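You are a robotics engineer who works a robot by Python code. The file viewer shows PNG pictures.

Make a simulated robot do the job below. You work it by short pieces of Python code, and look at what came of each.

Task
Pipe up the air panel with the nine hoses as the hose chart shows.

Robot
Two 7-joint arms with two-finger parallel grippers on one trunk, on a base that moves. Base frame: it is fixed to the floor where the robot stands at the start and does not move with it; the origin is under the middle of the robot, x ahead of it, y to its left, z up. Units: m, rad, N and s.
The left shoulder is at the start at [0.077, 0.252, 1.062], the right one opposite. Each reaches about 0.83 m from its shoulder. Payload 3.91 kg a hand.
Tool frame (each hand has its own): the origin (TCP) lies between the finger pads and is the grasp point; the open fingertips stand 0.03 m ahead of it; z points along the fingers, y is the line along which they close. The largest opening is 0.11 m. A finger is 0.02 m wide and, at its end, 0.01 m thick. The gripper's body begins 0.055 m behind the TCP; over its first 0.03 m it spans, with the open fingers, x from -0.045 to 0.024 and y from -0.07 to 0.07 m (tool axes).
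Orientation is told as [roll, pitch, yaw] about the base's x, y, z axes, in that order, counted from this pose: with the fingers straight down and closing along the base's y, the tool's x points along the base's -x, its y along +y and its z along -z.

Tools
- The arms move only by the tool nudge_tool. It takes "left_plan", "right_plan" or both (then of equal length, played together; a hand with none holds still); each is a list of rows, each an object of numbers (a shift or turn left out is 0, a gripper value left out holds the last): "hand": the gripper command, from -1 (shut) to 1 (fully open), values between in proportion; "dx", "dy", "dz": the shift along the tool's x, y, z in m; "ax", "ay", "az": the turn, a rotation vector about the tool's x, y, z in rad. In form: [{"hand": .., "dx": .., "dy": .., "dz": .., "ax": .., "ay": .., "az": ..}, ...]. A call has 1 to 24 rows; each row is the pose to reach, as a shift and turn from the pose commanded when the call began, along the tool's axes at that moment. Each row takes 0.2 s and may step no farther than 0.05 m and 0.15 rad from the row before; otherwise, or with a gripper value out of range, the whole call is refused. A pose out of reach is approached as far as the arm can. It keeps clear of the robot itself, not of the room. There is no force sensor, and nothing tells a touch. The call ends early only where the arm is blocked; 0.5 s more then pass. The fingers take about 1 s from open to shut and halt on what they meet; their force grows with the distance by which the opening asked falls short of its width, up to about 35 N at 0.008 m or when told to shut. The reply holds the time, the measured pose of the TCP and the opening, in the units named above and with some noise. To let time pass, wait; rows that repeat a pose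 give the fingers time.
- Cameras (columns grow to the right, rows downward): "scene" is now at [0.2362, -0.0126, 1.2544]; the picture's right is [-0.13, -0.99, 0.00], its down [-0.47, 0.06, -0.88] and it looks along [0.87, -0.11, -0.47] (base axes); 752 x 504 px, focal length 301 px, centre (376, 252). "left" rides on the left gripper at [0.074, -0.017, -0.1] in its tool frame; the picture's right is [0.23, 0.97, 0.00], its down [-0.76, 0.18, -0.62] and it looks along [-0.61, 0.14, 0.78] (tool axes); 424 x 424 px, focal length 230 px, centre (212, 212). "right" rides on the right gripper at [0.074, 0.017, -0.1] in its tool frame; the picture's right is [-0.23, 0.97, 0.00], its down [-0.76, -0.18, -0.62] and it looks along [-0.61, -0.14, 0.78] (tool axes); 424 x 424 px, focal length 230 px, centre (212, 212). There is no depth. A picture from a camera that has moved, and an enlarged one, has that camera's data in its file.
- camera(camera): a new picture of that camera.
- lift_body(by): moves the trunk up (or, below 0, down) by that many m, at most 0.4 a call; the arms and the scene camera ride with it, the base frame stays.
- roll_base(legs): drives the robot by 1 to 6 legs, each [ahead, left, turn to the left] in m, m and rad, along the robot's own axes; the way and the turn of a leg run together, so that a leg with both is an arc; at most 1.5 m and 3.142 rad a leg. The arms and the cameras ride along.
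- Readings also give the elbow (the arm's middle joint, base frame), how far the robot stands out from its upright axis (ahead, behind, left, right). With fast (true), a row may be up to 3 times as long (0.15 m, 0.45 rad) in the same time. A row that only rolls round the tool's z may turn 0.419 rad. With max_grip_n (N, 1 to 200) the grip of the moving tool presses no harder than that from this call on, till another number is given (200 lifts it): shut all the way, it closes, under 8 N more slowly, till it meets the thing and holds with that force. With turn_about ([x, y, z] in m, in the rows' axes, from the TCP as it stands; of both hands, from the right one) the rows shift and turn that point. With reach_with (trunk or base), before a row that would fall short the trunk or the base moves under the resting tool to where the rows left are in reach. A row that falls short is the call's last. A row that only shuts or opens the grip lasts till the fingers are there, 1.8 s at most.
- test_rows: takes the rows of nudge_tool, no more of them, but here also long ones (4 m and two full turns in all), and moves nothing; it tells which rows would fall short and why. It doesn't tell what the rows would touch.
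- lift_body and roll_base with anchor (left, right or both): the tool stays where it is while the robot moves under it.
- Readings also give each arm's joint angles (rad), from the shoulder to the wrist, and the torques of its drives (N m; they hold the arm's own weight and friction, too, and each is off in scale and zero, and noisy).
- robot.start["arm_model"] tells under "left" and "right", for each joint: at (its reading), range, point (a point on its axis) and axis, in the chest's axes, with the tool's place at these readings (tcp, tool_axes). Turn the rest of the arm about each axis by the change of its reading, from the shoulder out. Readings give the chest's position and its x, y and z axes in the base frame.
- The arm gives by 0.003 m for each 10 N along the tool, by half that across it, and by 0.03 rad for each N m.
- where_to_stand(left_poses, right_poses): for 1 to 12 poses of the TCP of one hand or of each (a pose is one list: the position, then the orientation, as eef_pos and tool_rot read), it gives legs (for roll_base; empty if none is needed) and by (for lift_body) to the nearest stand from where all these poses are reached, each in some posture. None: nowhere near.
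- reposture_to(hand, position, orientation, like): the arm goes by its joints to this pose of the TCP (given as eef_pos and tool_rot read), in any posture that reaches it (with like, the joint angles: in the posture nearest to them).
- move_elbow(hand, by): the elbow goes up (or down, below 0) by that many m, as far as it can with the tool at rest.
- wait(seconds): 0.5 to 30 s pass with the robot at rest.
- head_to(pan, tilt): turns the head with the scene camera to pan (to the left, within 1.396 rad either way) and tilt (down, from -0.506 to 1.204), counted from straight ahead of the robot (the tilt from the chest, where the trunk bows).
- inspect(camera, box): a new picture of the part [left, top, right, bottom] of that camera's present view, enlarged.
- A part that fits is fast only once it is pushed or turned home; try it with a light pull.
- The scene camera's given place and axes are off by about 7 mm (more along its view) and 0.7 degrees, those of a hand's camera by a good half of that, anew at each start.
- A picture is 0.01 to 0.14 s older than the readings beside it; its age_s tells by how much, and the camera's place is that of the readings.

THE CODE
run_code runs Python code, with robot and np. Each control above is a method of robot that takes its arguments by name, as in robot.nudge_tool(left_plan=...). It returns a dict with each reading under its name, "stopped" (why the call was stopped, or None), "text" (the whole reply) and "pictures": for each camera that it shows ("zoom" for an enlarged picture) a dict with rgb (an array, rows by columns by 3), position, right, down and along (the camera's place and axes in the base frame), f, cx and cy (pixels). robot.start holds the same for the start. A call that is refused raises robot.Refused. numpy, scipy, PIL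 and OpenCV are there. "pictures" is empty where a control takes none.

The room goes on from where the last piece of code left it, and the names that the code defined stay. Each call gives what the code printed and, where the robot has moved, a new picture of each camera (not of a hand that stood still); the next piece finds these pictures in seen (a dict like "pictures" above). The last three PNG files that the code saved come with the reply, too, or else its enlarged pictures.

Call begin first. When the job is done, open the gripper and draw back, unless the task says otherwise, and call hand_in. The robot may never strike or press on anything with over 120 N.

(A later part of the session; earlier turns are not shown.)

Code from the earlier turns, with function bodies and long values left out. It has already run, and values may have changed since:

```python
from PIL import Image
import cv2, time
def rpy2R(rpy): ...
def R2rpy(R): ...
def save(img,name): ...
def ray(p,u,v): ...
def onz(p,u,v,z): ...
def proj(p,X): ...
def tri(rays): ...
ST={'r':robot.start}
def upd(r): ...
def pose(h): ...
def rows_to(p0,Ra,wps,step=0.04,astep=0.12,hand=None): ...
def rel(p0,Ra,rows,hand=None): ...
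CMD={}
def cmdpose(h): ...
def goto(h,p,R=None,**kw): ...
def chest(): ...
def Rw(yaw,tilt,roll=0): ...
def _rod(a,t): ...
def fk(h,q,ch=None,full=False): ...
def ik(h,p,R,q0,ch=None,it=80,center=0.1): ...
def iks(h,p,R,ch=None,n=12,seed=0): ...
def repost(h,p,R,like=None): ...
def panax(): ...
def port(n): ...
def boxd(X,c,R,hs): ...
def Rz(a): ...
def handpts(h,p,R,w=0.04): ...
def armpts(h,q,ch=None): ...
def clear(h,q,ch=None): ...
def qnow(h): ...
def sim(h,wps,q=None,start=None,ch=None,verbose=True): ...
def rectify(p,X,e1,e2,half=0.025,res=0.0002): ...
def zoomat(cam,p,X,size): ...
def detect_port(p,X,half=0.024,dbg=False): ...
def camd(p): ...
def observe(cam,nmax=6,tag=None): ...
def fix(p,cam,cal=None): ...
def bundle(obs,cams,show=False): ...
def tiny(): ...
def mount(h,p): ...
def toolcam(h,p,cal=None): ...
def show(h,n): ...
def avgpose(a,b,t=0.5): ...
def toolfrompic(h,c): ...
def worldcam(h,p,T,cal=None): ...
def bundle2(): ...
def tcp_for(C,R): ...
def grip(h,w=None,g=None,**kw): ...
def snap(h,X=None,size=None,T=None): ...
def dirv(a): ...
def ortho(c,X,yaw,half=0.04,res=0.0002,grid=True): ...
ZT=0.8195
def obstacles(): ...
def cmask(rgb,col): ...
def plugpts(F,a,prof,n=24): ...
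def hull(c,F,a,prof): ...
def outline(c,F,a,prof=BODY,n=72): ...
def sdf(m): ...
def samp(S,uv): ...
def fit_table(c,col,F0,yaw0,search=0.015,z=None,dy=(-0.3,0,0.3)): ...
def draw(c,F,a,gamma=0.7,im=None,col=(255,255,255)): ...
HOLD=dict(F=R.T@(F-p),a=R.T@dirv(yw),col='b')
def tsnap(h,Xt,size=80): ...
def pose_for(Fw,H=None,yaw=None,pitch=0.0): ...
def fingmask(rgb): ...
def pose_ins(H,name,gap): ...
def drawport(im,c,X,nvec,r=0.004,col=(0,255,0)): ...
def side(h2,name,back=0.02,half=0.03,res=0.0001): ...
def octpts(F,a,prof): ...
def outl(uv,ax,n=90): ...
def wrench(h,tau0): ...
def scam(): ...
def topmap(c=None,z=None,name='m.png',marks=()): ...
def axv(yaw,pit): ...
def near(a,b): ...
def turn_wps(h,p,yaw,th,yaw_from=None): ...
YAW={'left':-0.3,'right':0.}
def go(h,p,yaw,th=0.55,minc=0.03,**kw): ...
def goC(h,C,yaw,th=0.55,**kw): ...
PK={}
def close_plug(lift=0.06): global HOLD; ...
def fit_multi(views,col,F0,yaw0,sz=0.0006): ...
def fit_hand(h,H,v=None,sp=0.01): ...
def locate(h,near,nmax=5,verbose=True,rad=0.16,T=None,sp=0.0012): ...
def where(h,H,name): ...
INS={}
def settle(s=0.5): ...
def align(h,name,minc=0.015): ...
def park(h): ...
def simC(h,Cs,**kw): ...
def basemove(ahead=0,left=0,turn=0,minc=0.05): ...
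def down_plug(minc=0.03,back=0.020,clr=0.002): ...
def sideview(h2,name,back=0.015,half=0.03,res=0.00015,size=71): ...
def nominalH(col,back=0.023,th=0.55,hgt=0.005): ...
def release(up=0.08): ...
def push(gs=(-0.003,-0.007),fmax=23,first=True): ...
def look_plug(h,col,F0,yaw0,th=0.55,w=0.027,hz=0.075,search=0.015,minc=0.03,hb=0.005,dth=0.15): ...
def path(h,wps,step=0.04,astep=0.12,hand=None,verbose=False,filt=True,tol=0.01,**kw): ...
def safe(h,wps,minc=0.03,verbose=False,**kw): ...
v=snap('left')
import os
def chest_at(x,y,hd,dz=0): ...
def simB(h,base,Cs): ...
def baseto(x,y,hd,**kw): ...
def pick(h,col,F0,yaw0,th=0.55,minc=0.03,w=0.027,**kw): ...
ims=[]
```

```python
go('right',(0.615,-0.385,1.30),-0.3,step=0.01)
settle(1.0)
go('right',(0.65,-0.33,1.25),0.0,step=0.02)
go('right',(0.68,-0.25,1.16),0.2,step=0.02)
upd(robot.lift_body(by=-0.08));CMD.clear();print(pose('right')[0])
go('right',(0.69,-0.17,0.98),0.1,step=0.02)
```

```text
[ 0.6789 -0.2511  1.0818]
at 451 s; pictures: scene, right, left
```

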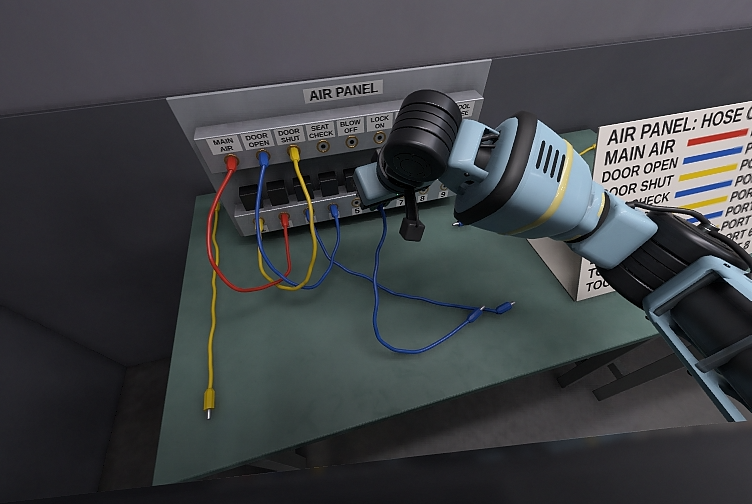

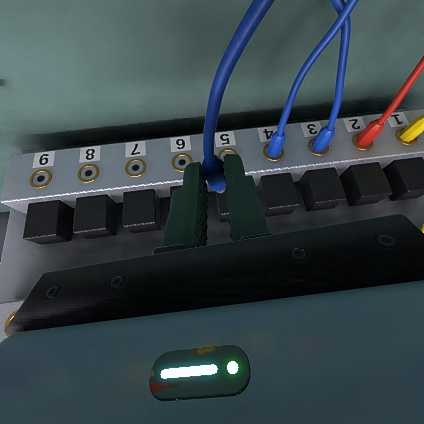

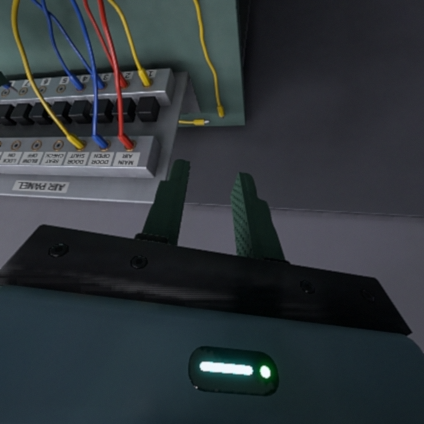

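```python
go('right',(0.64,-0.27,1.12),0.0,step=0.03)
upd(robot.lift_body(by=0.06));CMD.clear()
go('right',(0.64,-0.33,1.30),0.0,step=0.02)
go('right',(0.71,-0.40,1.32),0.1,step=0.015)
go('right',(0.71,-0.40,1.29),0.1,step=0.01)
settle(1)
c=topmap()
print(chest())
for b in [(0.17,-0.02,-0.45),(0.19,-0.05,-0.45)]:
    simB('left',b,[((0.56,-0.05,1.12),-1.0,0.55),((0.52,-0.36,0.9),-1.7,0.4),((0.522,-0.345,0.822),-1.7,0.55),((0.52,-0.2,1.0),-1.2,0.55),((0.56,0.05,1.1),-0.6,0.55),((0.77,-0.1,1.025),-0.07,0.55)])
    simB('right',b,[((0.68,-0.25,1.1),0,0.55),((0.77,-0.15,0.885),-0.07,0.55)])
```

```text
(array([0.1687, 0.0165, 1.2188]), array([[ 0.9246,  0.2438,  0.2927],
       [-0.2324,  0.9698, -0.0736],
       [-0.3018,  0.    ,  0.9534]]))
(0.17, -0.02, -0.45) sim left q [ 1.94  0.62 -1.64  1.79  1.07 -1.52  1.58] margin 0.01 err 0.102 elbow [0.65 0.22 1.23] [('hand-upper', 0.054), ('hand-plate', 0.057), ('hand-table', 0.058), ('hand-chart', 0.1)]
(0.17, -0.02, -0.45) sim right q [ 1.58 -0.18 -1.55  0.96  0.87 -1.09  0.9 ] margin 0.22 err 0.000 elbow [ 0.41 -0.32  1.12] [('hand-upper', 0.022), ('hand-valves', 0.035), ('hand-plate', 0.054), ('hand-lower', 0.071)]
(0.19, -0.05, -0.45) sim left q [ 1.94  0.71 -1.64  1.93  1.06 -1.56  1.62] margin 0.01 err 0.146 elbow [0.67 0.22 1.23] [('hand-upper', 0.054), ('hand-plate', 0.057), ('hand-table', 0.058), ('hand-chart', 0.1)]
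(0.19, -0.05, -0.45) sim right q [ 1.58 -0.19 -1.59  1.05  0.84 -1.13  1.01] margin 0.21 err 0.000 elbow [ 0.43 -0.34  1.12] [('hand-upper', 0.022), ('hand-valves', 0.035), ('hand-plate', 0.054), ('hand-lower', 0.071)]
at 461 s; pictures: scene, right, left, m.png
```

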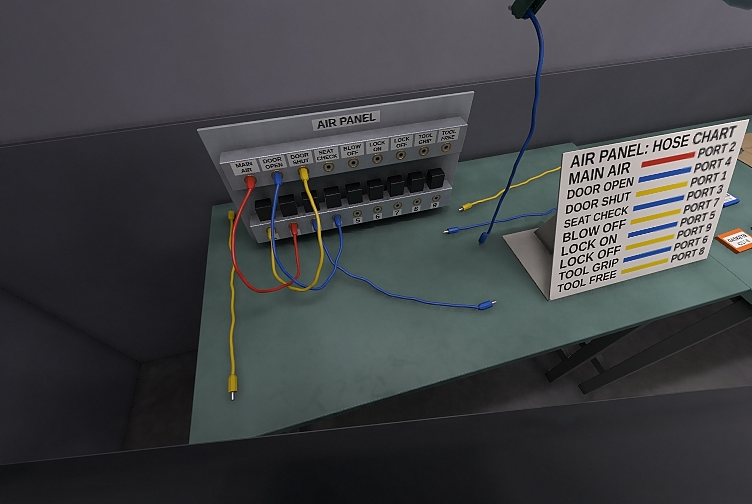

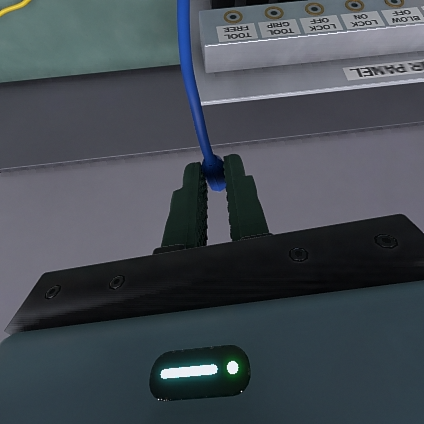

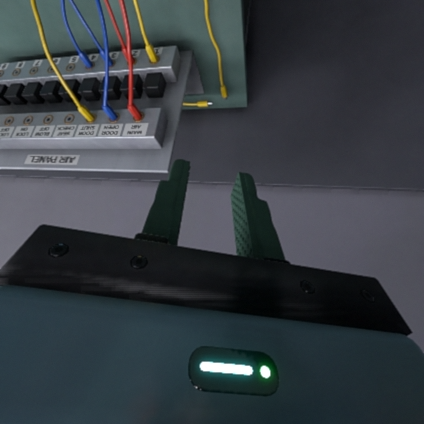

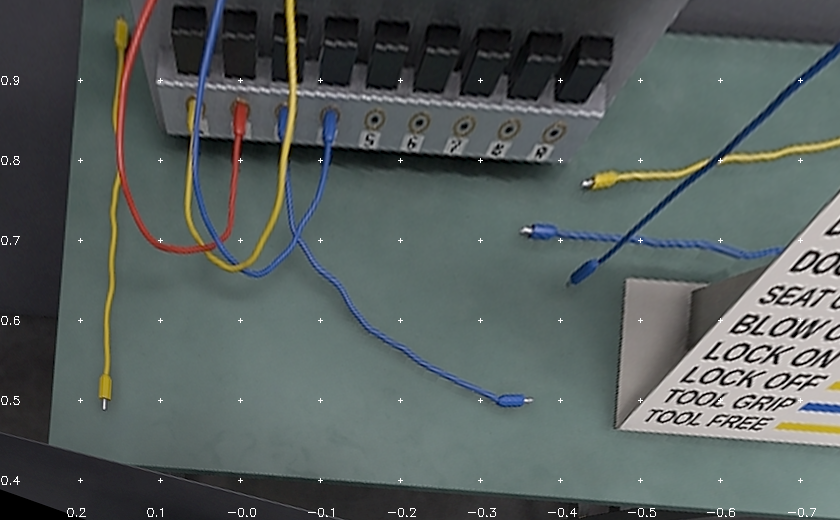

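```python
x0,y0,h0=ST['r']['robot x, y, heading'];x,y,hd=0.15,-0.05,-0.42
d=Rz(-(h0+hd)/2)@np.array([x-x0,y-y0,0])
r=upd(robot.roll_base(legs=[[float(d[0]),float(d[1]),hd-h0]],anchor='right'));CMD.clear();YAW['left']+=hd-h0
print(r['robot x, y, heading'],r['stopped'],r['text'].split('\n')[-1],pose('right')[0],pose('left')[0],qnow('right'))
go('left',(0.64,0.0,1.17),-0.9)
go('left',(0.54,-0.27,1.05),-1.45)
pick('left','b',(0.498,-0.354),-1.55)
```

```text
[0.1556, -0.0518, -0.422] None head pan, tilt: [-0.101, 0.902] [ 0.7096 -0.3991  1.2912] [0.6735 0.1038 1.2616] [ 2.056  0.225 -1.038  1.     1.271 -1.611  0.213]
plug [ 0.5012 -0.3508  0.8264] -1.556 rms 0.25
2nd view along,left mm 1.1 0.4 dyaw 0.003 rms 0.35
down view along,left mm 1.0 -0.4
width 0.0128
inhand left,up mm [-0.28  1.11] pitch,yaw [0.003 0.   ] n 21 med 0.05
at 478 s; pictures: scene, left, a.png
```

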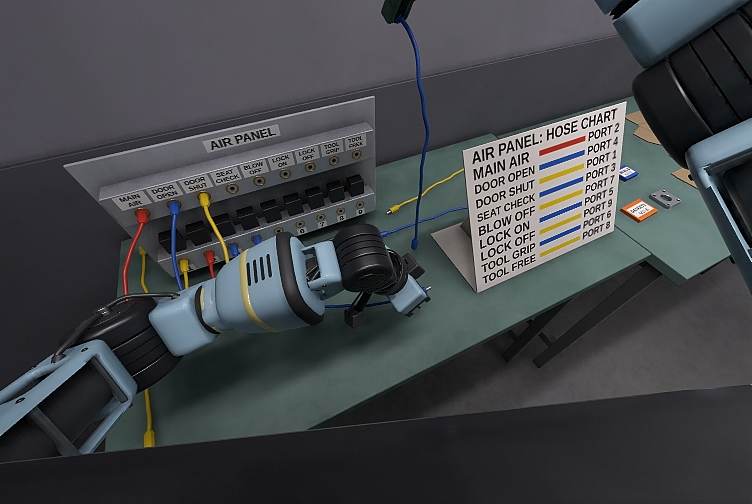

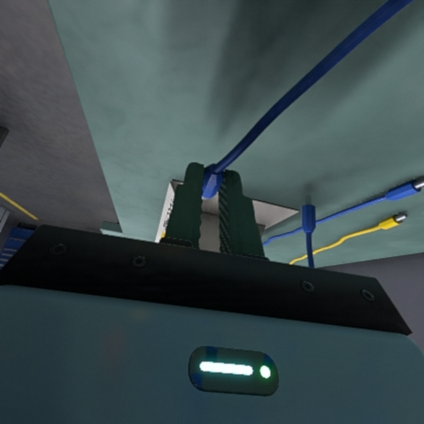

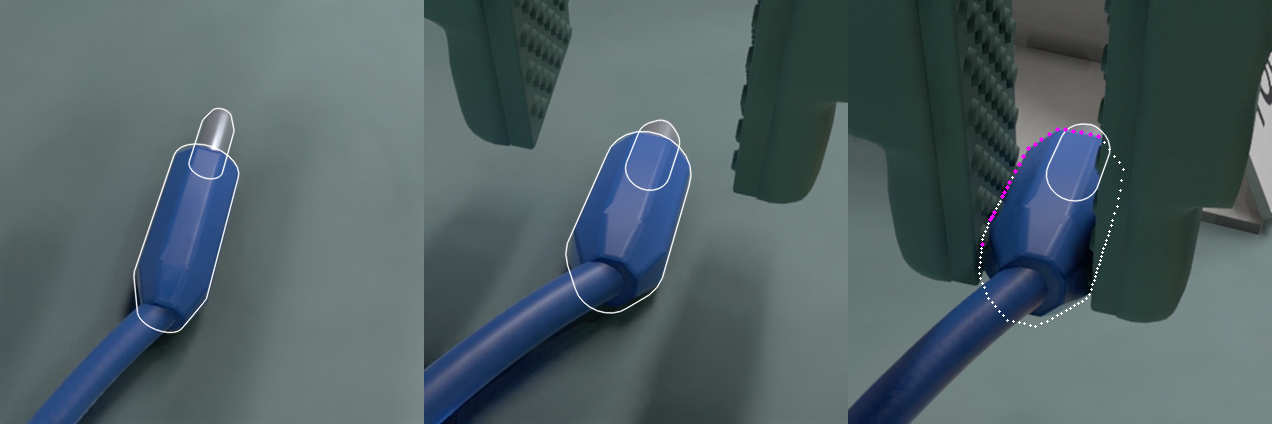

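```python
HL=HOLD;HR=nominalH('b',0.0225,0.55,0.0049);print(HL,HR)
go('left',(0.54,-0.27,1.0),-1.2)
go('left',(0.63,-0.1,1.12),-0.6)
go('left',(0.70,0.04,1.15),-0.3)
HOLD=HR
go('right',(0.63,-0.36,1.33),0.1,step=0.02)
go('right',(0.56,-0.35,1.32),0.1,step=0.015)
go('right',(0.56,-0.35,1.29),0.1,step=0.01);settle(1)
go('right',(0.63,-0.29,1.2),0.1,step=0.02)
go('right',(0.69,-0.22,1.05),0.1,step=0.02)
go('right',(0.69,-0.17,0.96),0.0,step=0.02)
align('right','L5')
```

```text
{'F': array([-0.0117,  0.    ,  0.0376]), 'a': array([-0.8525,  0.    ,  0.5227]), 'col': 'b'} {'F': array([-0.0117,  0.    ,  0.0376]), 'a': array([-0.8525,  0.    ,  0.5227]), 'col': 'b'}
inhand left,up mm [0.16 0.75] pitch,yaw [0.001 0.   ] n 34 med 0.12
locate ['L7', 'L8', 'L9'] d [ 0.98  0.6  -1.04] [-0.0022  0.0002 -0.0008] res 0.4
locate ['L6', 'L7', 'L8'] d [-0.79  0.5   1.38] [ 0.0013 -0.0001  0.0007] res 0.3
at 498 s; pictures: scene, right, left, b.png
```

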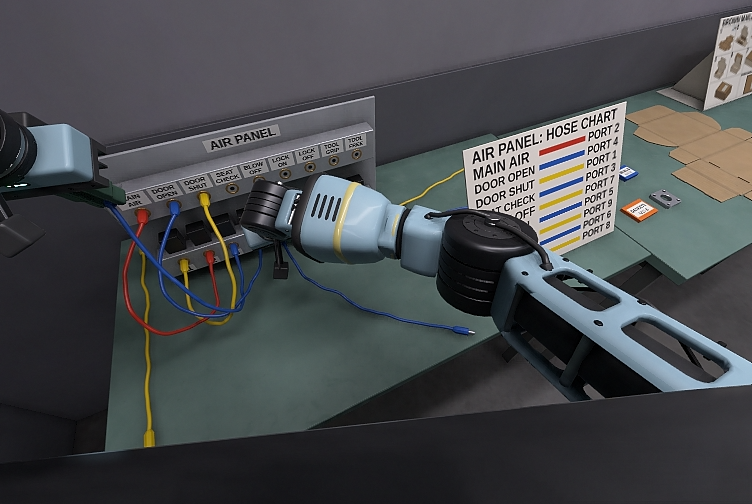

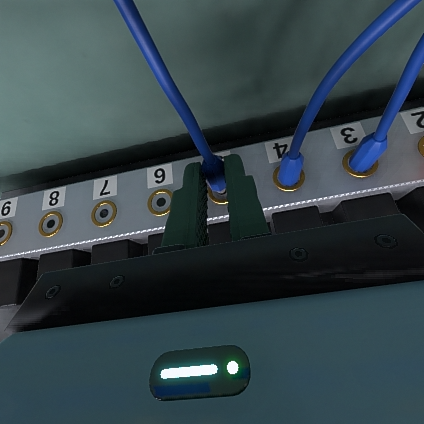

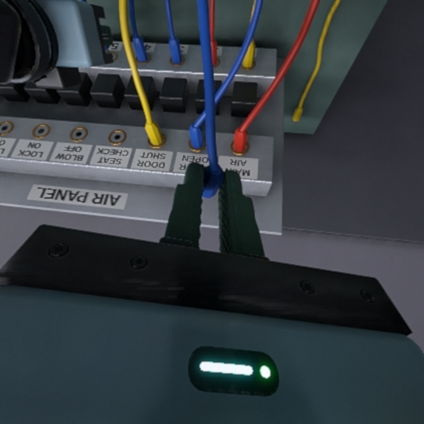

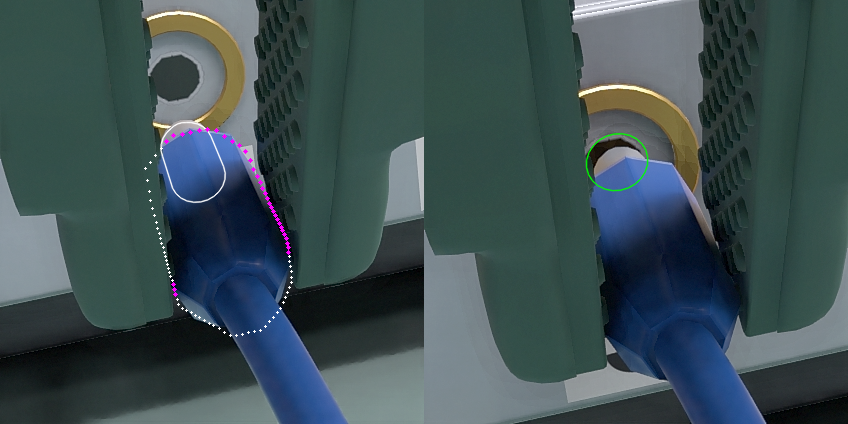

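```python
push();release();imA=np.array(Image.open('b.png'))
go('right',(0.62,-0.3,1.15),-0.2);go('right',(0.52,-0.48,1.26),-0.3,0.6)
HOLD=HL
go('left',(0.68,-0.09,1.1),-0.07)
align('left','U4');push();release();imB=np.array(Image.open('b.png'))
save(np.hstack([imA[:,-424:],imB[:,-848:]]),'b.png')
go('left',(0.68,0.16,1.24),-0.5,0.6)
c=topmap()
```

```text
entering: force [ 5.  -1.2  1.4] F back,left,up [ 8.9 -0.1  0. ]
push forces [11.5, 14.4, 12.5, 13.1, 19.3, 25.5] F [-0.7 -0.   0.1]
pull 0.003 force [-11.   -3.1   3.4] F [-1.1 -0.3 -0.3]
inhand left,up mm [-0.5   1.06] pitch,yaw [0.002 0.   ] n 27 med 0.05
locate ['U5', 'U6', 'U7', 'L6', 'L7'] d [ 0.55 -0.58  2.15] [-0.0041 -0.0002  0.0018] res 0.3
locate ['U5', 'U6', 'L6', 'L7'] d [-0.17  1.25 -2.31] [ 0.0012  0.0017 -0.0013] res 0.2
entering: force [ 4.1 -1.7 -0.4] F back,left,up [ 8.2 -0.2  0.8]
push forces [12.3, 10.3, 10.9, 14.1, 20.1, 24.3] F [ 1.4 -0.4  0.9]
pull 0.003 force [-7.2  0.2 -0.7] F [ 1.3 -0.4  0.5]
at 542 s; pictures: scene, right, left, b.png, m.png
```

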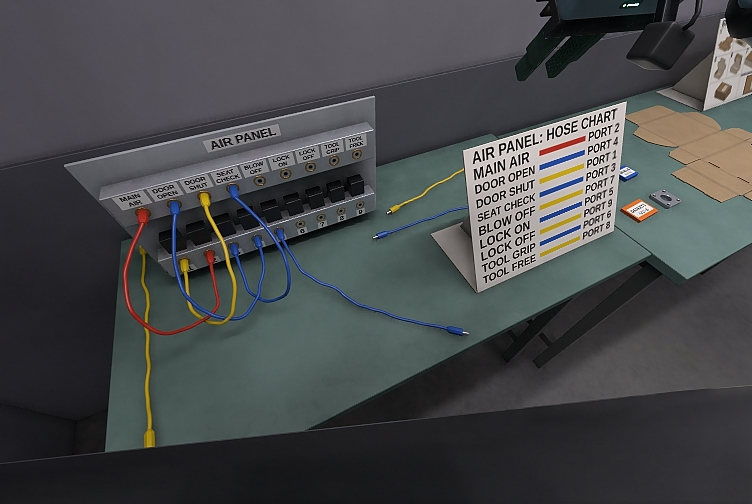

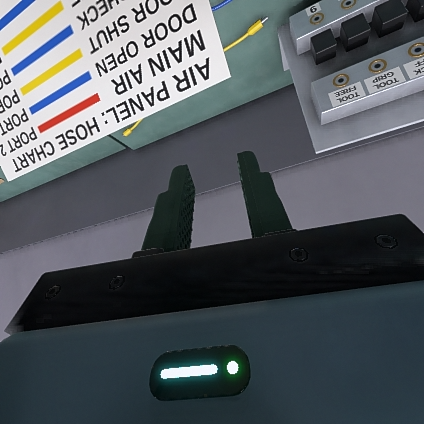

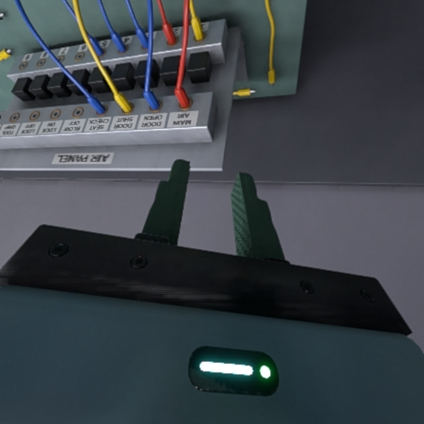

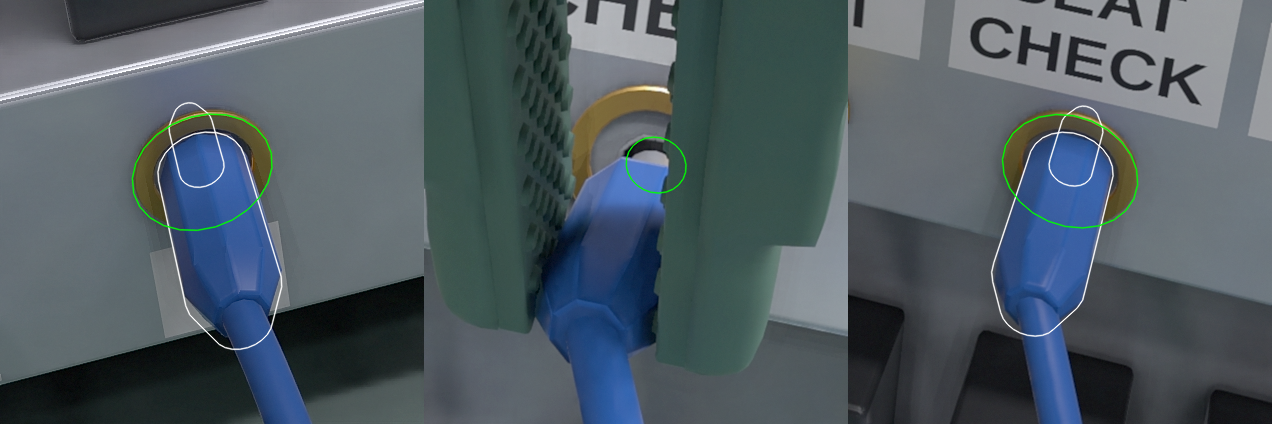

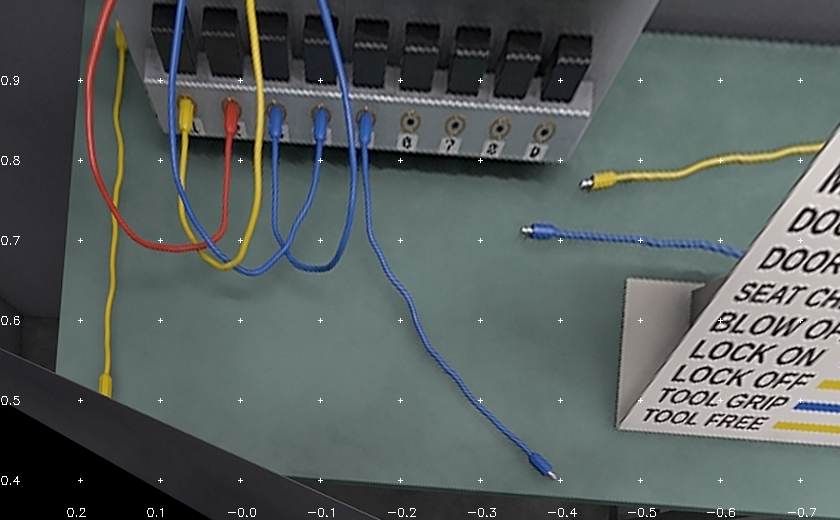

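```python
_ob2=obstacles
LOOPY=[-0.12,0.1]
def obstacles():
    ob=_ob2()
    if LOOPY: ob['loops']=(np.array([0.72,np.mean(LOOPY),0.92]),Rz(-0.07),np.array([0.085,(LOOPY[1]-LOOPY[0])/2,0.09]))
    return ob
def evalpose(h,ch,C,yaw,th,q0s=None):
    R=Rw(yaw,th);p=tcp_for(C,R);best=None
    for q7 in (-2,0,2):
        q,e,m,el=ik(h,p,R,[1.9,0.3,-1.6,1.5,1.2,-1.2,q7],ch,it=40,center=0.05)
        if e<0.002 and q[5]<0:
            c=[x for x in clear(h,q,ch) if x[1]!='hand-table'][0]
            if best is None or m>best[1]:best=(round(c[0],3),round(m,2),c[1],q.round(2))
    return best
print(chest(),ST['r']['robot x, y, heading'])
t0=time.time()
G={'B4proper':((0.711,-0.385,0.822),1.5,0.55),'Y3proper':((0.776,-0.46,0.822),1.72,0.55),'B4obl':((0.70,-0.44,0.822),-0.9,0.4),'Y3obl':((0.782,-0.52,0.822),-0.85,0.45),'Y3vert':((0.782,-0.52,0.822),-1.45,0.0),'Y3vert2':((0.776,-0.46,0.822),1.72,0.15)}
for b in [(0.2,-0.25,-0.3),(0.25,-0.3,-0.4),(0.24,-0.2,-0.7),(0.28,-0.35,-0.3)]:
    ch=chest_at(*b);print(b)
    for k,g in G.items(): print('   ',k,evalpose('left',ch,*g))
print(time.time()-t0)
```

```text
(array([ 0.1688, -0.057 ,  1.2205]), array([[ 0.8706,  0.4087,  0.2739],
       [-0.3899,  0.9127, -0.1225],
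       [-0.3   , -0.0001,  0.9539]])) [0.1556, -0.052, -0.422]
(0.2, -0.25, -0.3)
    B4proper None
    Y3proper None
    B4obl (0.003, 0.58, 'arm-loops', array([ 1.45,  0.18, -1.53,  1.37,  0.92, -1.13,  0.67]))
    Y3obl (0.018, 0.17, 'hand-plate', array([ 1.49, -0.24, -1.43,  0.52,  1.07, -0.92,  0.27]))
    Y3vert None
    Y3vert2 None
(0.25, -0.3, -0.4)
    B4proper (0.008, 0.01, 'hand-lower', array([ 1.41,  0.11, -1.48,  1.21,  1.05, -1.99,  2.99]))
    Y3proper None
    B4obl (-0.002, 0.72, 'arm-loops', array([ 1.41,  0.46, -1.57,  1.79,  0.8 , -1.21,  0.93]))
    Y3obl (0.006, 0.63, 'arm-upper', array([ 1.44,  0.23, -1.5 ,  1.31,  0.87, -1.09,  0.74]))
    Y3vert (0.009, 0.27, 'arm-upper', array([ 1.53, -0.14, -1.43,  0.6 ,  1.22, -1.39, -0.31]))
    Y3vert2 (-0.022, 0.01, 'arm-upper', array([ 1.46,  0.09, -1.38,  0.97,  1.12, -1.61,  2.99]))
(0.24, -0.2, -0.7)
    B4proper None
    Y3proper None
    B4obl (0.004, 0.77, 'arm-upper', array([ 1.42,  0.55, -1.54,  1.75,  0.79, -1.24,  1.1 ]))
    Y3obl (-0.001, 0.75, 'arm-upper', array([ 1.53,  0.35, -1.61,  1.25,  0.94, -1.03,  0.93]))
    Y3vert (0.005, 0.35, 'arm-upper', array([ 1.58, -0.05, -1.52,  0.42,  1.4 , -1.33, -0.27]))
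    Y3vert2 None
(0.28, -0.35, -0.3)
    B4proper None
    Y3proper (0.023, 0.13, 'arm-upper', array([ 1.52, -0.27, -1.63,  0.48,  1.2 , -1.81,  2.82]))
    B4obl (-0.047, 0.6, 'arm-loops', array([ 1.2 ,  0.47, -1.38,  1.92,  0.68, -1.35,  0.79]))
    Y3obl (0.004, 0.66, 'arm-upper', array([ 1.42,  0.26, -1.53,  1.48,  0.83, -1.12,  0.77]))
    Y3vert (-0.013, 0.37, 'arm-upper', array([ 1.58, -0.03, -1.64,  0.94,  1.36, -1.35, -0.14]))
    Y3vert2 None
2.474454641342163
at 542 s; pictures: none, as the robot has not moved
```

```python
out=[]
for b in [(0.13,-0.45,-0.1),(0.17,-0.45,-0.1),(0.17,-0.38,-0.2),(0.2,-0.5,-0.1),(0.2,-0.42,-0.25)]:
    ch=chest_at(*b)
    for nm,C in (('B4',(0.709,-0.405,0.822)),('B4',(0.703,-0.44,0.822)),('Y3',(0.779,-0.49,0.822)),('Y3',(0.783,-0.53,0.822))):
        for yaw in (-0.6,-0.85,-1.1):
            for th in (0.3,0.6):
                r=evalpose('left',ch,C,yaw,th)
                if r: out.append((nm,r[0],r[1],r[2],b,C[:2],yaw,th))
for nm in('B4','Y3'):
    for o in sorted([o for o in out if o[0]==nm and o[2]>0.15],key=lambda o:-o[1])[:9]:print(o)
```

```text
('B4', 0.033, 0.88, 'hand-lower', (0.13, -0.45, -0.1), (0.703, -0.44), -0.6, 0.6)
('B4', 0.033, 0.8, 'hand-lower', (0.17, -0.45, -0.1), (0.703, -0.44), -0.6, 0.6)
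('B4', 0.033, 0.62, 'hand-lower', (0.2, -0.5, -0.1), (0.703, -0.44), -0.6, 0.6)
('B4', 0.029, 0.93, 'hand-lower', (0.13, -0.45, -0.1), (0.709, -0.405), -0.6, 0.6)
('B4', 0.029, 0.77, 'hand-lower', (0.17, -0.45, -0.1), (0.709, -0.405), -0.6, 0.6)
('B4', 0.029, 0.61, 'hand-lower', (0.2, -0.5, -0.1), (0.709, -0.405), -0.6, 0.6)
('B4', 0.027, 0.78, 'arm-loops', (0.17, -0.38, -0.2), (0.709, -0.405), -0.6, 0.6)
('B4', 0.026, 0.84, 'arm-loops', (0.17, -0.38, -0.2), (0.703, -0.44), -0.6, 0.6)
('B4', 0.024, 0.61, 'arm-loops', (0.2, -0.42, -0.25), (0.703, -0.44), -0.6, 0.6)
('Y3', 0.038, 0.6, 'arm-upper', (0.2, -0.5, -0.1), (0.783, -0.53), -0.6, 0.3)
('Y3', 0.03, 0.26, 'arm-chart', (0.17, -0.38, -0.2), (0.783, -0.53), -0.6, 0.3)
('Y3', 0.028, 0.36, 'arm-chart', (0.17, -0.45, -0.1), (0.783, -0.53), -0.6, 0.3)
('Y3', 0.027, 0.37, 'hand-plate', (0.17, -0.45, -0.1), (0.783, -0.53), -0.85, 0.3)
('Y3', 0.027, 0.28, 'hand-plate', (0.17, -0.38, -0.2), (0.783, -0.53), -0.85, 0.3)
('Y3', 0.026, 0.61, 'arm-upper', (0.2, -0.5, -0.1), (0.783, -0.53), -0.85, 0.3)
('Y3', 0.026, 0.59, 'arm-upper', (0.2, -0.42, -0.25), (0.783, -0.53), -0.6, 0.3)
('Y3', 0.024, 0.49, 'hand-plate', (0.13, -0.45, -0.1), (0.783, -0.53), -0.85, 0.6)
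('Y3', 0.024, 0.6, 'hand-plate', (0.17, -0.45, -0.1), (0.783, -0.53), -0.85, 0.6)
at 542 s; pictures: none, as the robot has not moved
```

```python
Sa=scam()
go('right',(0.46,-0.5,1.28),-0.4,0.6);go('left',(0.66,0.12,1.26),-0.5,0.6)
baseto(0.18,-0.47,-0.1)
upd(robot.head_to(pan=0.1,tilt=0.8))
Sb=scam()
def drawobs(c,names):
    im=np.clip((c['rgb']/255.)**0.8*255,0,255).astype(np.uint8).copy();ob=obstacles()
    for n in names:
        ce,R,hs=ob[n];V=np.array([[a,b,d] for a in(-1,1) for b in(-1,1) for d in(-1,1)]);uv=proj(c,ce+(V*hs)@R.T)
        for i in range(8):
            for j in range(i):
                if np.abs(V[i]-V[j]).sum()==2:cv2.line(im,tuple(int(x) for x in uv[i]),tuple(int(x) for x in uv[j]),(255,0,255),1)
    return im
z=fix(robot.inspect(camera='scene',box=[250,70,610,311])['pictures']['zoom'],'scene')
save(drawobs(z,['plate','upper','lower','chart','chartfoot','chartback']),'a.png')
c=topmap(Sb)
```

```text
base [0.176, -0.4719, -0.099] None [] [(0.2856629908937958, 'hand-loops'), (0.22519946298593224, 'hand-chart')]
at 550 s; pictures: scene, right, left, a.png, m.png
```

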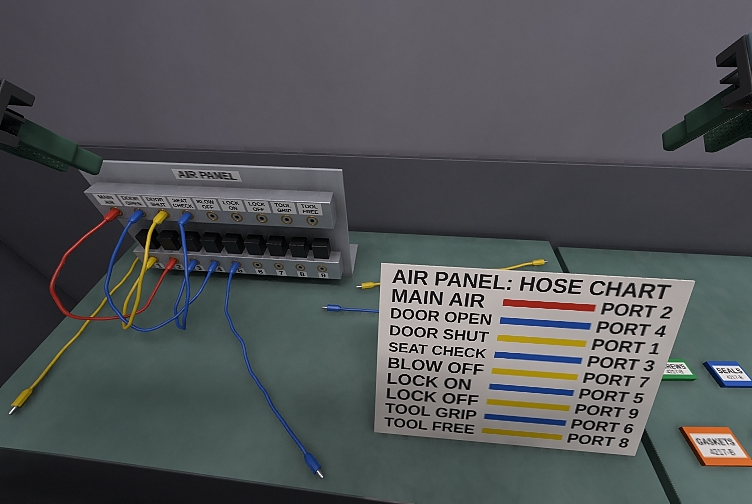

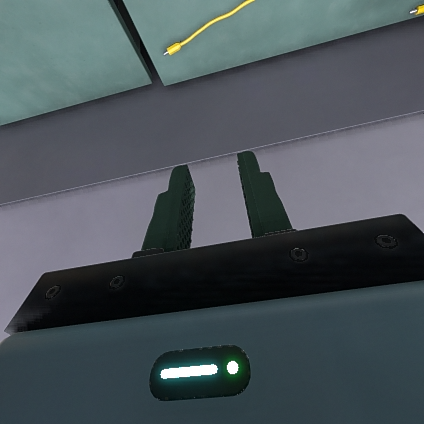

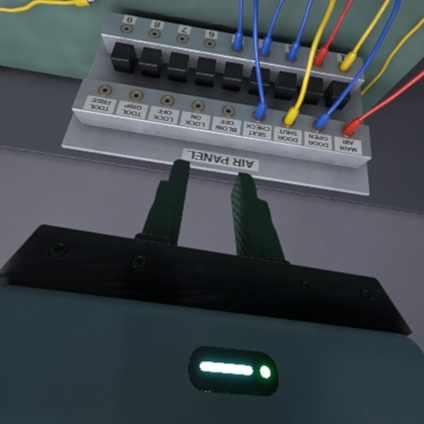

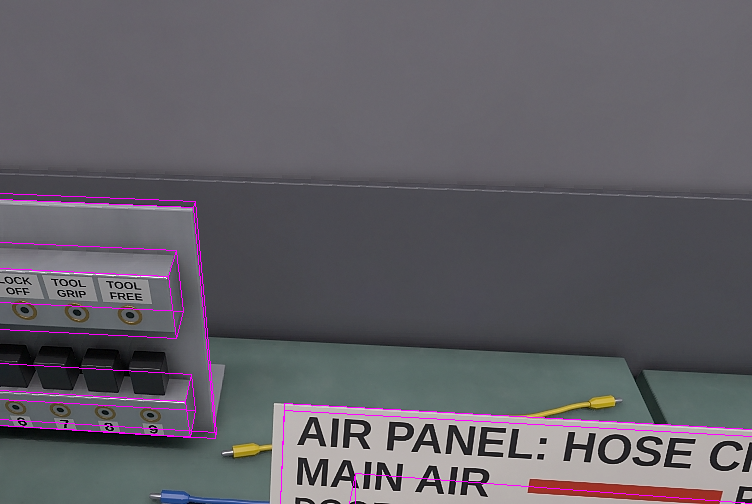

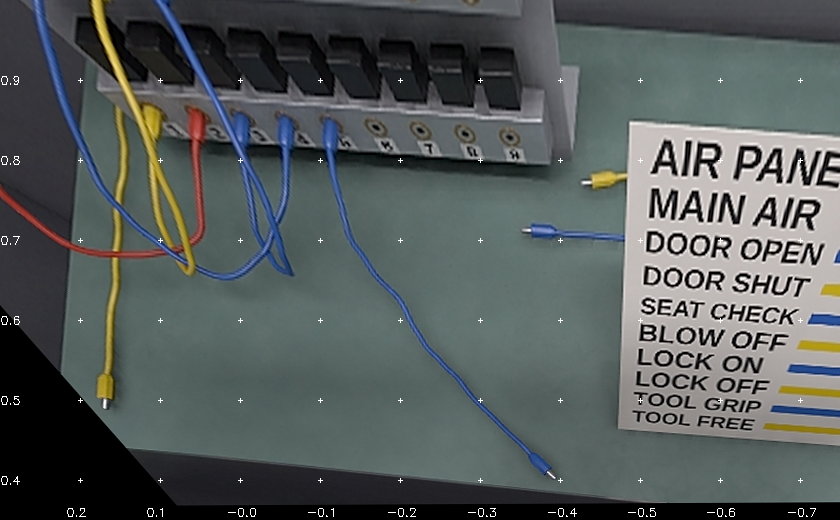

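```python
_ob3=obstacles
def obstacles():
    ob=_ob3();c,R,hs=ob['chart'];ob['chart']=(c+[0,0.008,0],R,hs);return ob
go('left',(0.62,-0.3,1.2),-0.6,0.6)
grip('left',0.06)
go('left',(0.63,-0.37,1.02),-0.6,0.6,minc=0.025)
goC('left',(0.695,-0.437,0.87),-0.6,0.6,minc=0.02);settle()
print(clear('left',qnow('left'))[:4],ST['r']['left_elbow'])
v=snap('left');save(ortho(v,(0.705,-0.445,0.8227),0,half=0.1,res=0.0005),'a.png')
```

```text
SKIP left [ 0.6878 -0.4321  0.9004] margin 0.269 err 0.0 [('hand-chart', 0.019), ('hand-valves', 0.048), ('hand-upper', 0.05), ('arm-chart', 0.059)] [ 1.39  0.63 -1.48  1.91  0.69 -1.1   0.9 ]
Traceback (most recent call last):
  File "code70", line 8, in <module>
    goC('left',(0.695,-0.437,0.87),-0.6,0.6,minc=0.02);settle()
    ~~~^^^^^^^^^^^^^^^^^^^^^^^^^^^^^^^^^^^^^^^^^^^^^^^
  File "code35", line 26, in goC
    def goC(h,C,yaw,th=0.55,**kw): return go(h,tcp_for(C,Rw(yaw,th)),yaw,th,**kw)
                                          ~~^^^^^^^^^^^^^^^^^^^^^^^^^^^^^^^^^^^^^
  File "code35", line 23, in go
    if r is None: YAW[h]=y0;raise RuntimeError('skipped')
                            ^^^^^^^^^^^^^^^^^^^^^^^^^^^^^
RuntimeError: skipped
at 554 s; pictures: scene, left
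```

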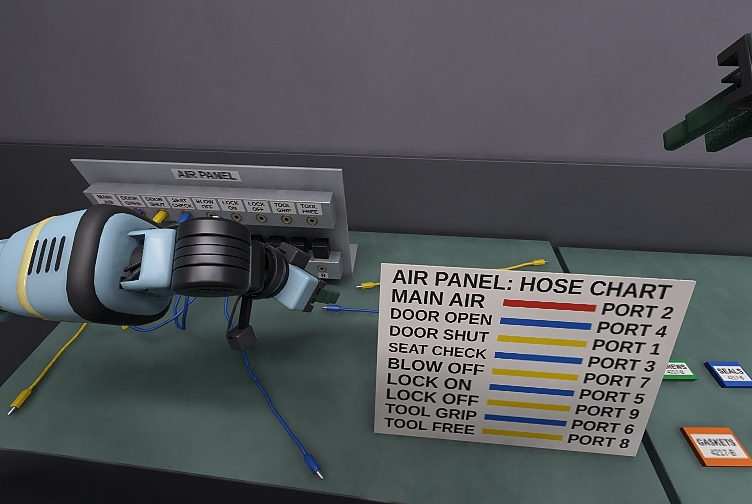

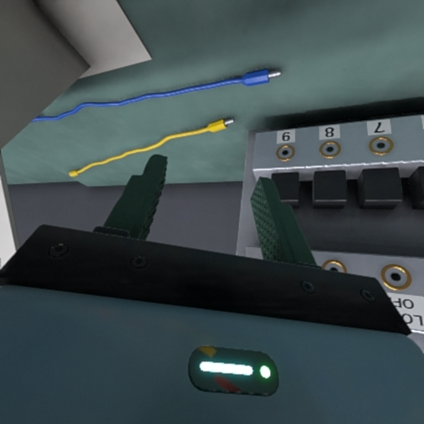

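```python
goC('left',(0.67,-0.385,0.885),-0.6,0.6,minc=0.025)
goC('left',(0.70,-0.43,0.85),-0.6,0.6,minc=0.02);settle()
print(clear('left',qnow('left'))[:4],ST['r']['left_elbow'])
v=snap('left');save(ortho(v,(0.705,-0.445,0.8227),0,half=0.1,res=0.0005),'a.png')
```

```text
clr 0.035 hand-chart
[(0.03521662063693479, 'hand-chart'), (0.04315011206672796, 'hand-valves'), (0.05515525184176138, 'hand-lower'), (0.05608670066475535, 'hand-upper')] [0.5091, -0.0744, 1.0914]
at 556 s; pictures: scene, left, a.png
```

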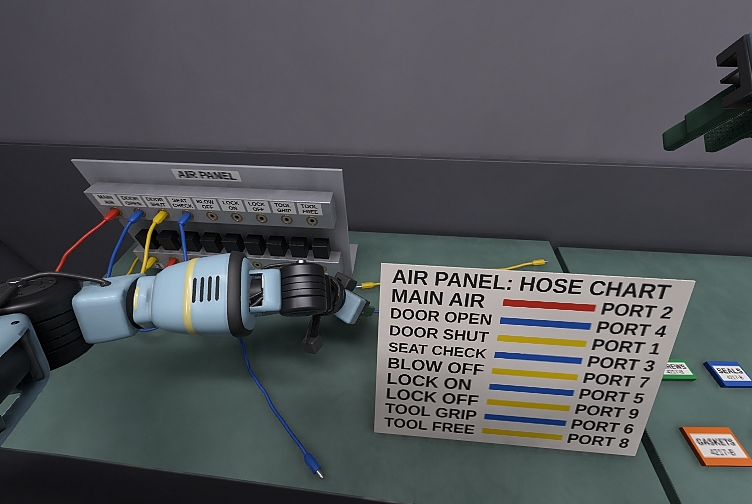

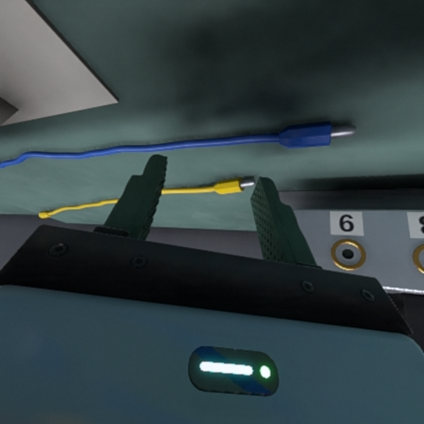

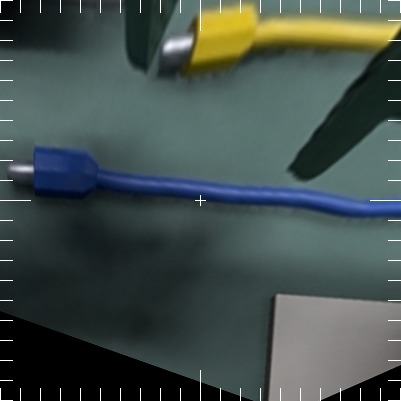

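```python
goC('left',(0.7075,-0.439,0.835),-0.6,0.6,minc=0.02)
goC('left',(0.7075,-0.439,ZT+0.0015),-0.6,0.6,minc=0.02,step=0.01,filt=False)
grip('left',0.02);r=grip('left',0.001);print(r['left_gripper_width'])
goC('left',(0.70,-0.42,0.85),-0.6,0.6,minc=0.02,step=0.02)
goC('left',(0.68,-0.34,0.90),-0.8,0.6,minc=0.02,step=0.02)
print(ST['r']['left_gripper_width'])
```

```text
clr 0.037 hand-valves
   clr 0.03 hand-lower
0.0051
0.005
at 566 s; pictures: scene, left
```

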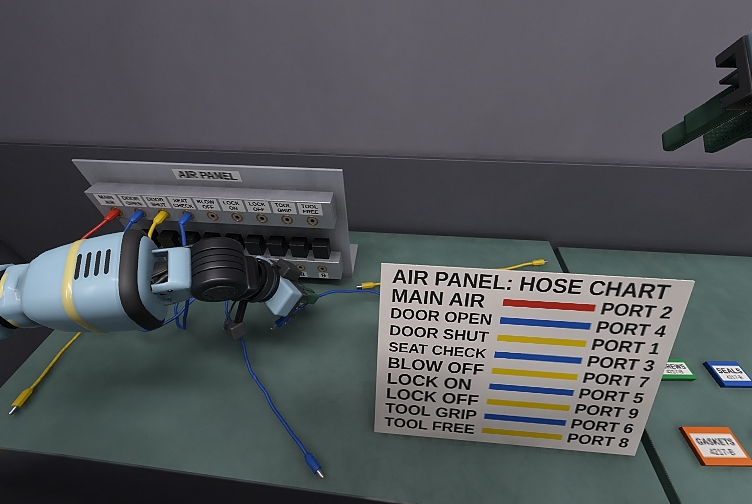

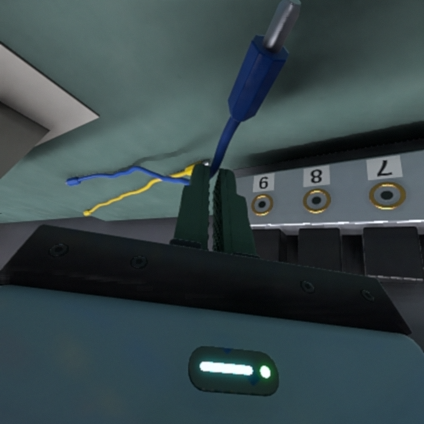

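```python
goC('left',(0.62,-0.24,0.89),-0.9,0.5,step=0.02,minc=0.02)
goC('left',(0.53,-0.13,0.88),-0.9,0.3,step=0.02,minc=0.02)
goC('left',(0.475,0.0,0.86),-0.9,0.1,step=0.02,minc=0.02)
print(qnow('left'))
```

```text
SKIP left [ 0.6165 -0.2356  0.9211] margin 0.333 err 0.0 [('hand-loops', 0.017), ('hand-upper', 0.063), ('arm-loops', 0.065), ('hand-valves', 0.08)] [ 1.41  1.29 -1.5   2.18  1.17 -0.85  0.16]
Traceback (most recent call last):
  File "code73", line 2, in <module>
    goC('left',(0.62,-0.24,0.89),-0.9,0.5,step=0.02,minc=0.02)
    ~~~^^^^^^^^^^^^^^^^^^^^^^^^^^^^^^^^^^^^^^^^^^^^^^^^^^^^^^^
  File "code35", line 26, in goC
    def goC(h,C,yaw,th=0.55,**kw): return go(h,tcp_for(C,Rw(yaw,th)),yaw,th,**kw)
                                          ~~^^^^^^^^^^^^^^^^^^^^^^^^^^^^^^^^^^^^^
  File "code35", line 23, in go
    if r is None: YAW[h]=y0;raise RuntimeError('skipped')
                            ^^^^^^^^^^^^^^^^^^^^^^^^^^^^^
RuntimeError: skipped
at 566 s; pictures: none, as the robot has not moved
```

```python
goC('left',(0.59,-0.28,0.89),-0.9,0.45,step=0.02,minc=0.02)
goC('left',(0.51,-0.15,0.88),-0.9,0.25,step=0.02,minc=0.02)
goC('left',(0.47,0.0,0.86),-0.9,0.1,step=0.02,minc=0.02)
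print(qnow('left'))
```

```text
[ 1.466  1.848 -1.726  2.187  1.375 -0.976 -0.435]
at 572 s; pictures: scene, left
```

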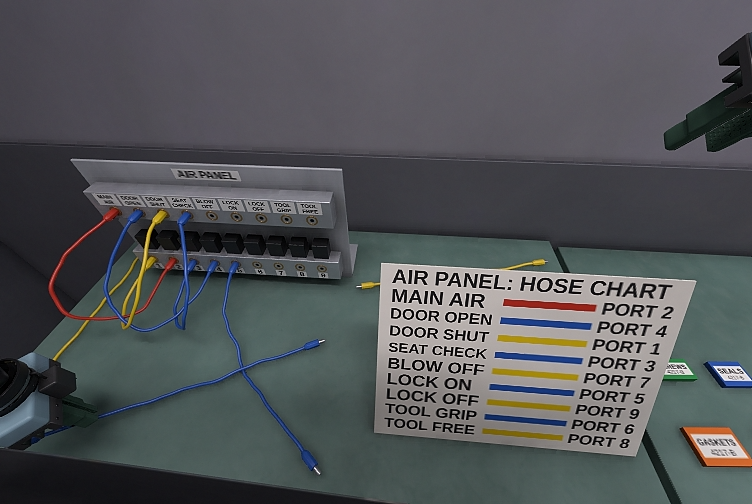

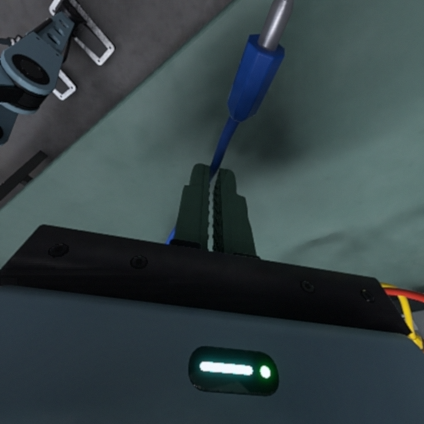

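```python
goC('left',(0.48,0.0,ZT+0.004),-0.9,0.3,step=0.02,minc=0.02)
grip('left',0.03)
goC('left',(0.48,0.0,0.9),-0.9,0.15,minc=0.02)
goC('left',(0.56,-0.24,0.95),-0.8,0.4,minc=0.02)
c=topmap()
for C,yaw,th in [((0.783,-0.52,0.822),-0.6,0.3),((0.783,-0.53,0.822),-0.7,0.4),((0.781,-0.505,0.822),-0.6,0.4),((0.783,-0.52,0.822),-0.7,0.5)]:
  for b in [(0.176,-0.472,-0.1),(0.21,-0.5,-0.1)]:
    simB('left',b,[((0.67,-0.385,0.885),-0.6,0.5),((0.72,-0.455,0.87),yaw,th),((C[0]-0.01,C[1],0.86),yaw,th),(C,yaw,th)])
```

```text
(0.176, -0.472, -0.1) sim left q [ 1.46  0.1  -1.43  0.99  1.06 -1.15  0.43] margin 0.11 err 0.000 elbow [ 0.55 -0.25  1.09] [('hand-upper', 0.01), ('hand-plate', 0.02), ('hand-valves', 0.028), ('arm-chart', 0.028)]
(0.21, -0.5, -0.1) sim left q [ 1.44  0.25 -1.46  1.27  1.02 -1.19  0.56] margin 0.10 err 0.000 elbow [ 0.58 -0.23  1.08] [('hand-upper', 0.01), ('hand-plate', 0.02), ('hand-valves', 0.028), ('arm-chart', 0.028)]
(0.176, -0.472, -0.1) sim left q [ 1.42  0.15 -1.4   1.08  0.99 -1.07  0.37] margin 0.11 err 0.000 elbow [ 0.54 -0.24  1.08] [('hand-upper', 0.011), ('hand-plate', 0.022), ('arm-chart', 0.025), ('hand-valves', 0.03)]
(0.21, -0.5, -0.1) sim left q [ 1.39  0.29 -1.43  1.34  0.94 -1.11  0.49] margin 0.10 err 0.000 elbow [ 0.57 -0.22  1.07] [('hand-upper', 0.011), ('hand-plate', 0.022), ('arm-chart', 0.025), ('hand-valves', 0.03)]
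(0.176, -0.472, -0.1) sim left q [ 1.41  0.22 -1.41  1.18  0.95 -1.1   0.51] margin 0.11 err 0.000 elbow [ 0.54 -0.21  1.08] [('hand-upper', 0.011), ('hand-plate', 0.018), ('hand-lower', 0.022), ('arm-chart', 0.024)]
(0.21, -0.5, -0.1) sim left q [ 1.39  0.35 -1.43  1.41  0.9  -1.13  0.62] margin 0.10 err 0.000 elbow [ 0.57 -0.19  1.07] [('hand-upper', 0.011), ('hand-plate', 0.018), ('hand-lower', 0.022), ('arm-chart', 0.024)]
(0.176, -0.472, -0.1) sim left q [ 1.38  0.23 -1.39  1.22  0.9  -1.    0.44] margin 0.11 err 0.000 elbow [ 0.54 -0.2   1.07] [('hand-upper', 0.013), ('hand-plate', 0.023), ('arm-chart', 0.025), ('hand-lower', 0.027)]
(0.21, -0.5, -0.1) sim left q [ 1.34  0.37 -1.41  1.45  0.84 -1.04  0.54] margin 0.10 err 0.000 elbow [ 0.56 -0.19  1.06] [('hand-upper', 0.013), ('hand-plate', 0.023), ('arm-chart', 0.025), ('hand-lower', 0.027)]
at 577 s; pictures: scene, left, m.png
```

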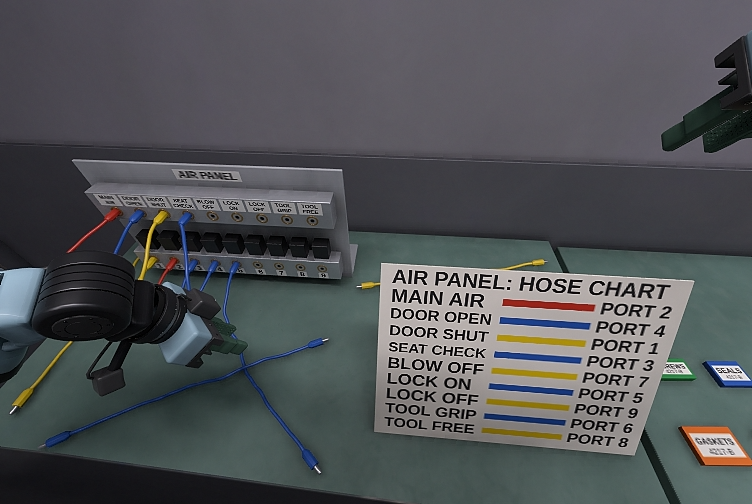

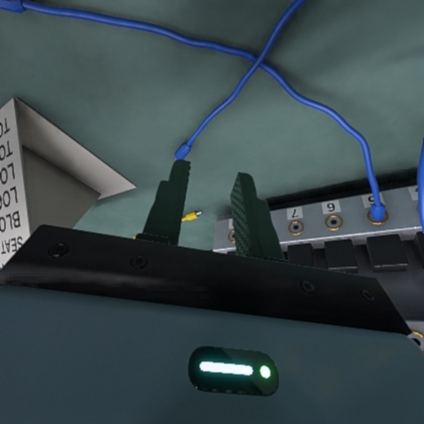

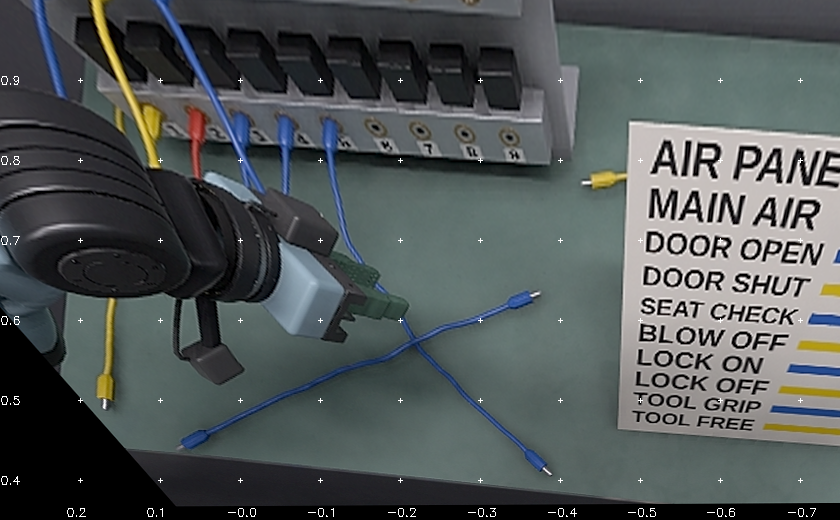

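```python
def pick(h,col,F0,yaw0,th=0.55,minc=0.03,w=0.027,**kw):
    e=look_plug(h,col,F0,yaw0,th,w=w,minc=minc,**kw)
    if e>0.9: save(PK['im'],'a.png');raise RuntimeError('poor fit')
    b=0.001 if h=='left' else 0
    down_plug(minc,back=0.0225+b);PK['F']=PK['F']-dirv(PK['yaw'])*b;close_plug()
def one(*ims):
    save(np.hstack(ims),'b.png')
    if os.path.exists('a.png'):os.remove('a.png')
pick('left','b',(0.631,-0.362),-1.22,minc=0.02)
go('left',(0.66,-0.28,0.95),-0.6,minc=0.015)
go('left',(0.69,-0.215,0.93),-0.07,minc=0.0)
align('left','L6',minc=-0.01);one(PK['im'][:,424:],INS['im'])
```

```text
plug [ 0.6316 -0.363   0.8264] -1.176 rms 0.19
2nd view along,left mm 0.5 -0.9 dyaw 0.017 rms 0.27
down view along,left mm 3.2 1.1
width 0.0125
inhand left,up mm [-0.28  1.6 ] pitch,yaw [-0.    -0.001] n 20 med 0.08
   clr 0.025 hand-loops
   clr 0.001 hand-loops
inhand left,up mm [-0.33  1.45] pitch,yaw [ 0.001 -0.   ] n 30 med 0.08
locate ['L7', 'L8', 'L9'] d [0.05 1.12 1.19] [ 0.0009 -0.0003 -0.0014] res 0.3
locate ['L7', 'L8'] d [-0.09 -0.57 -0.31] [ 0.0002  0.0001 -0.0003] res 0.2
at 590 s; pictures: scene, left, b.png
```

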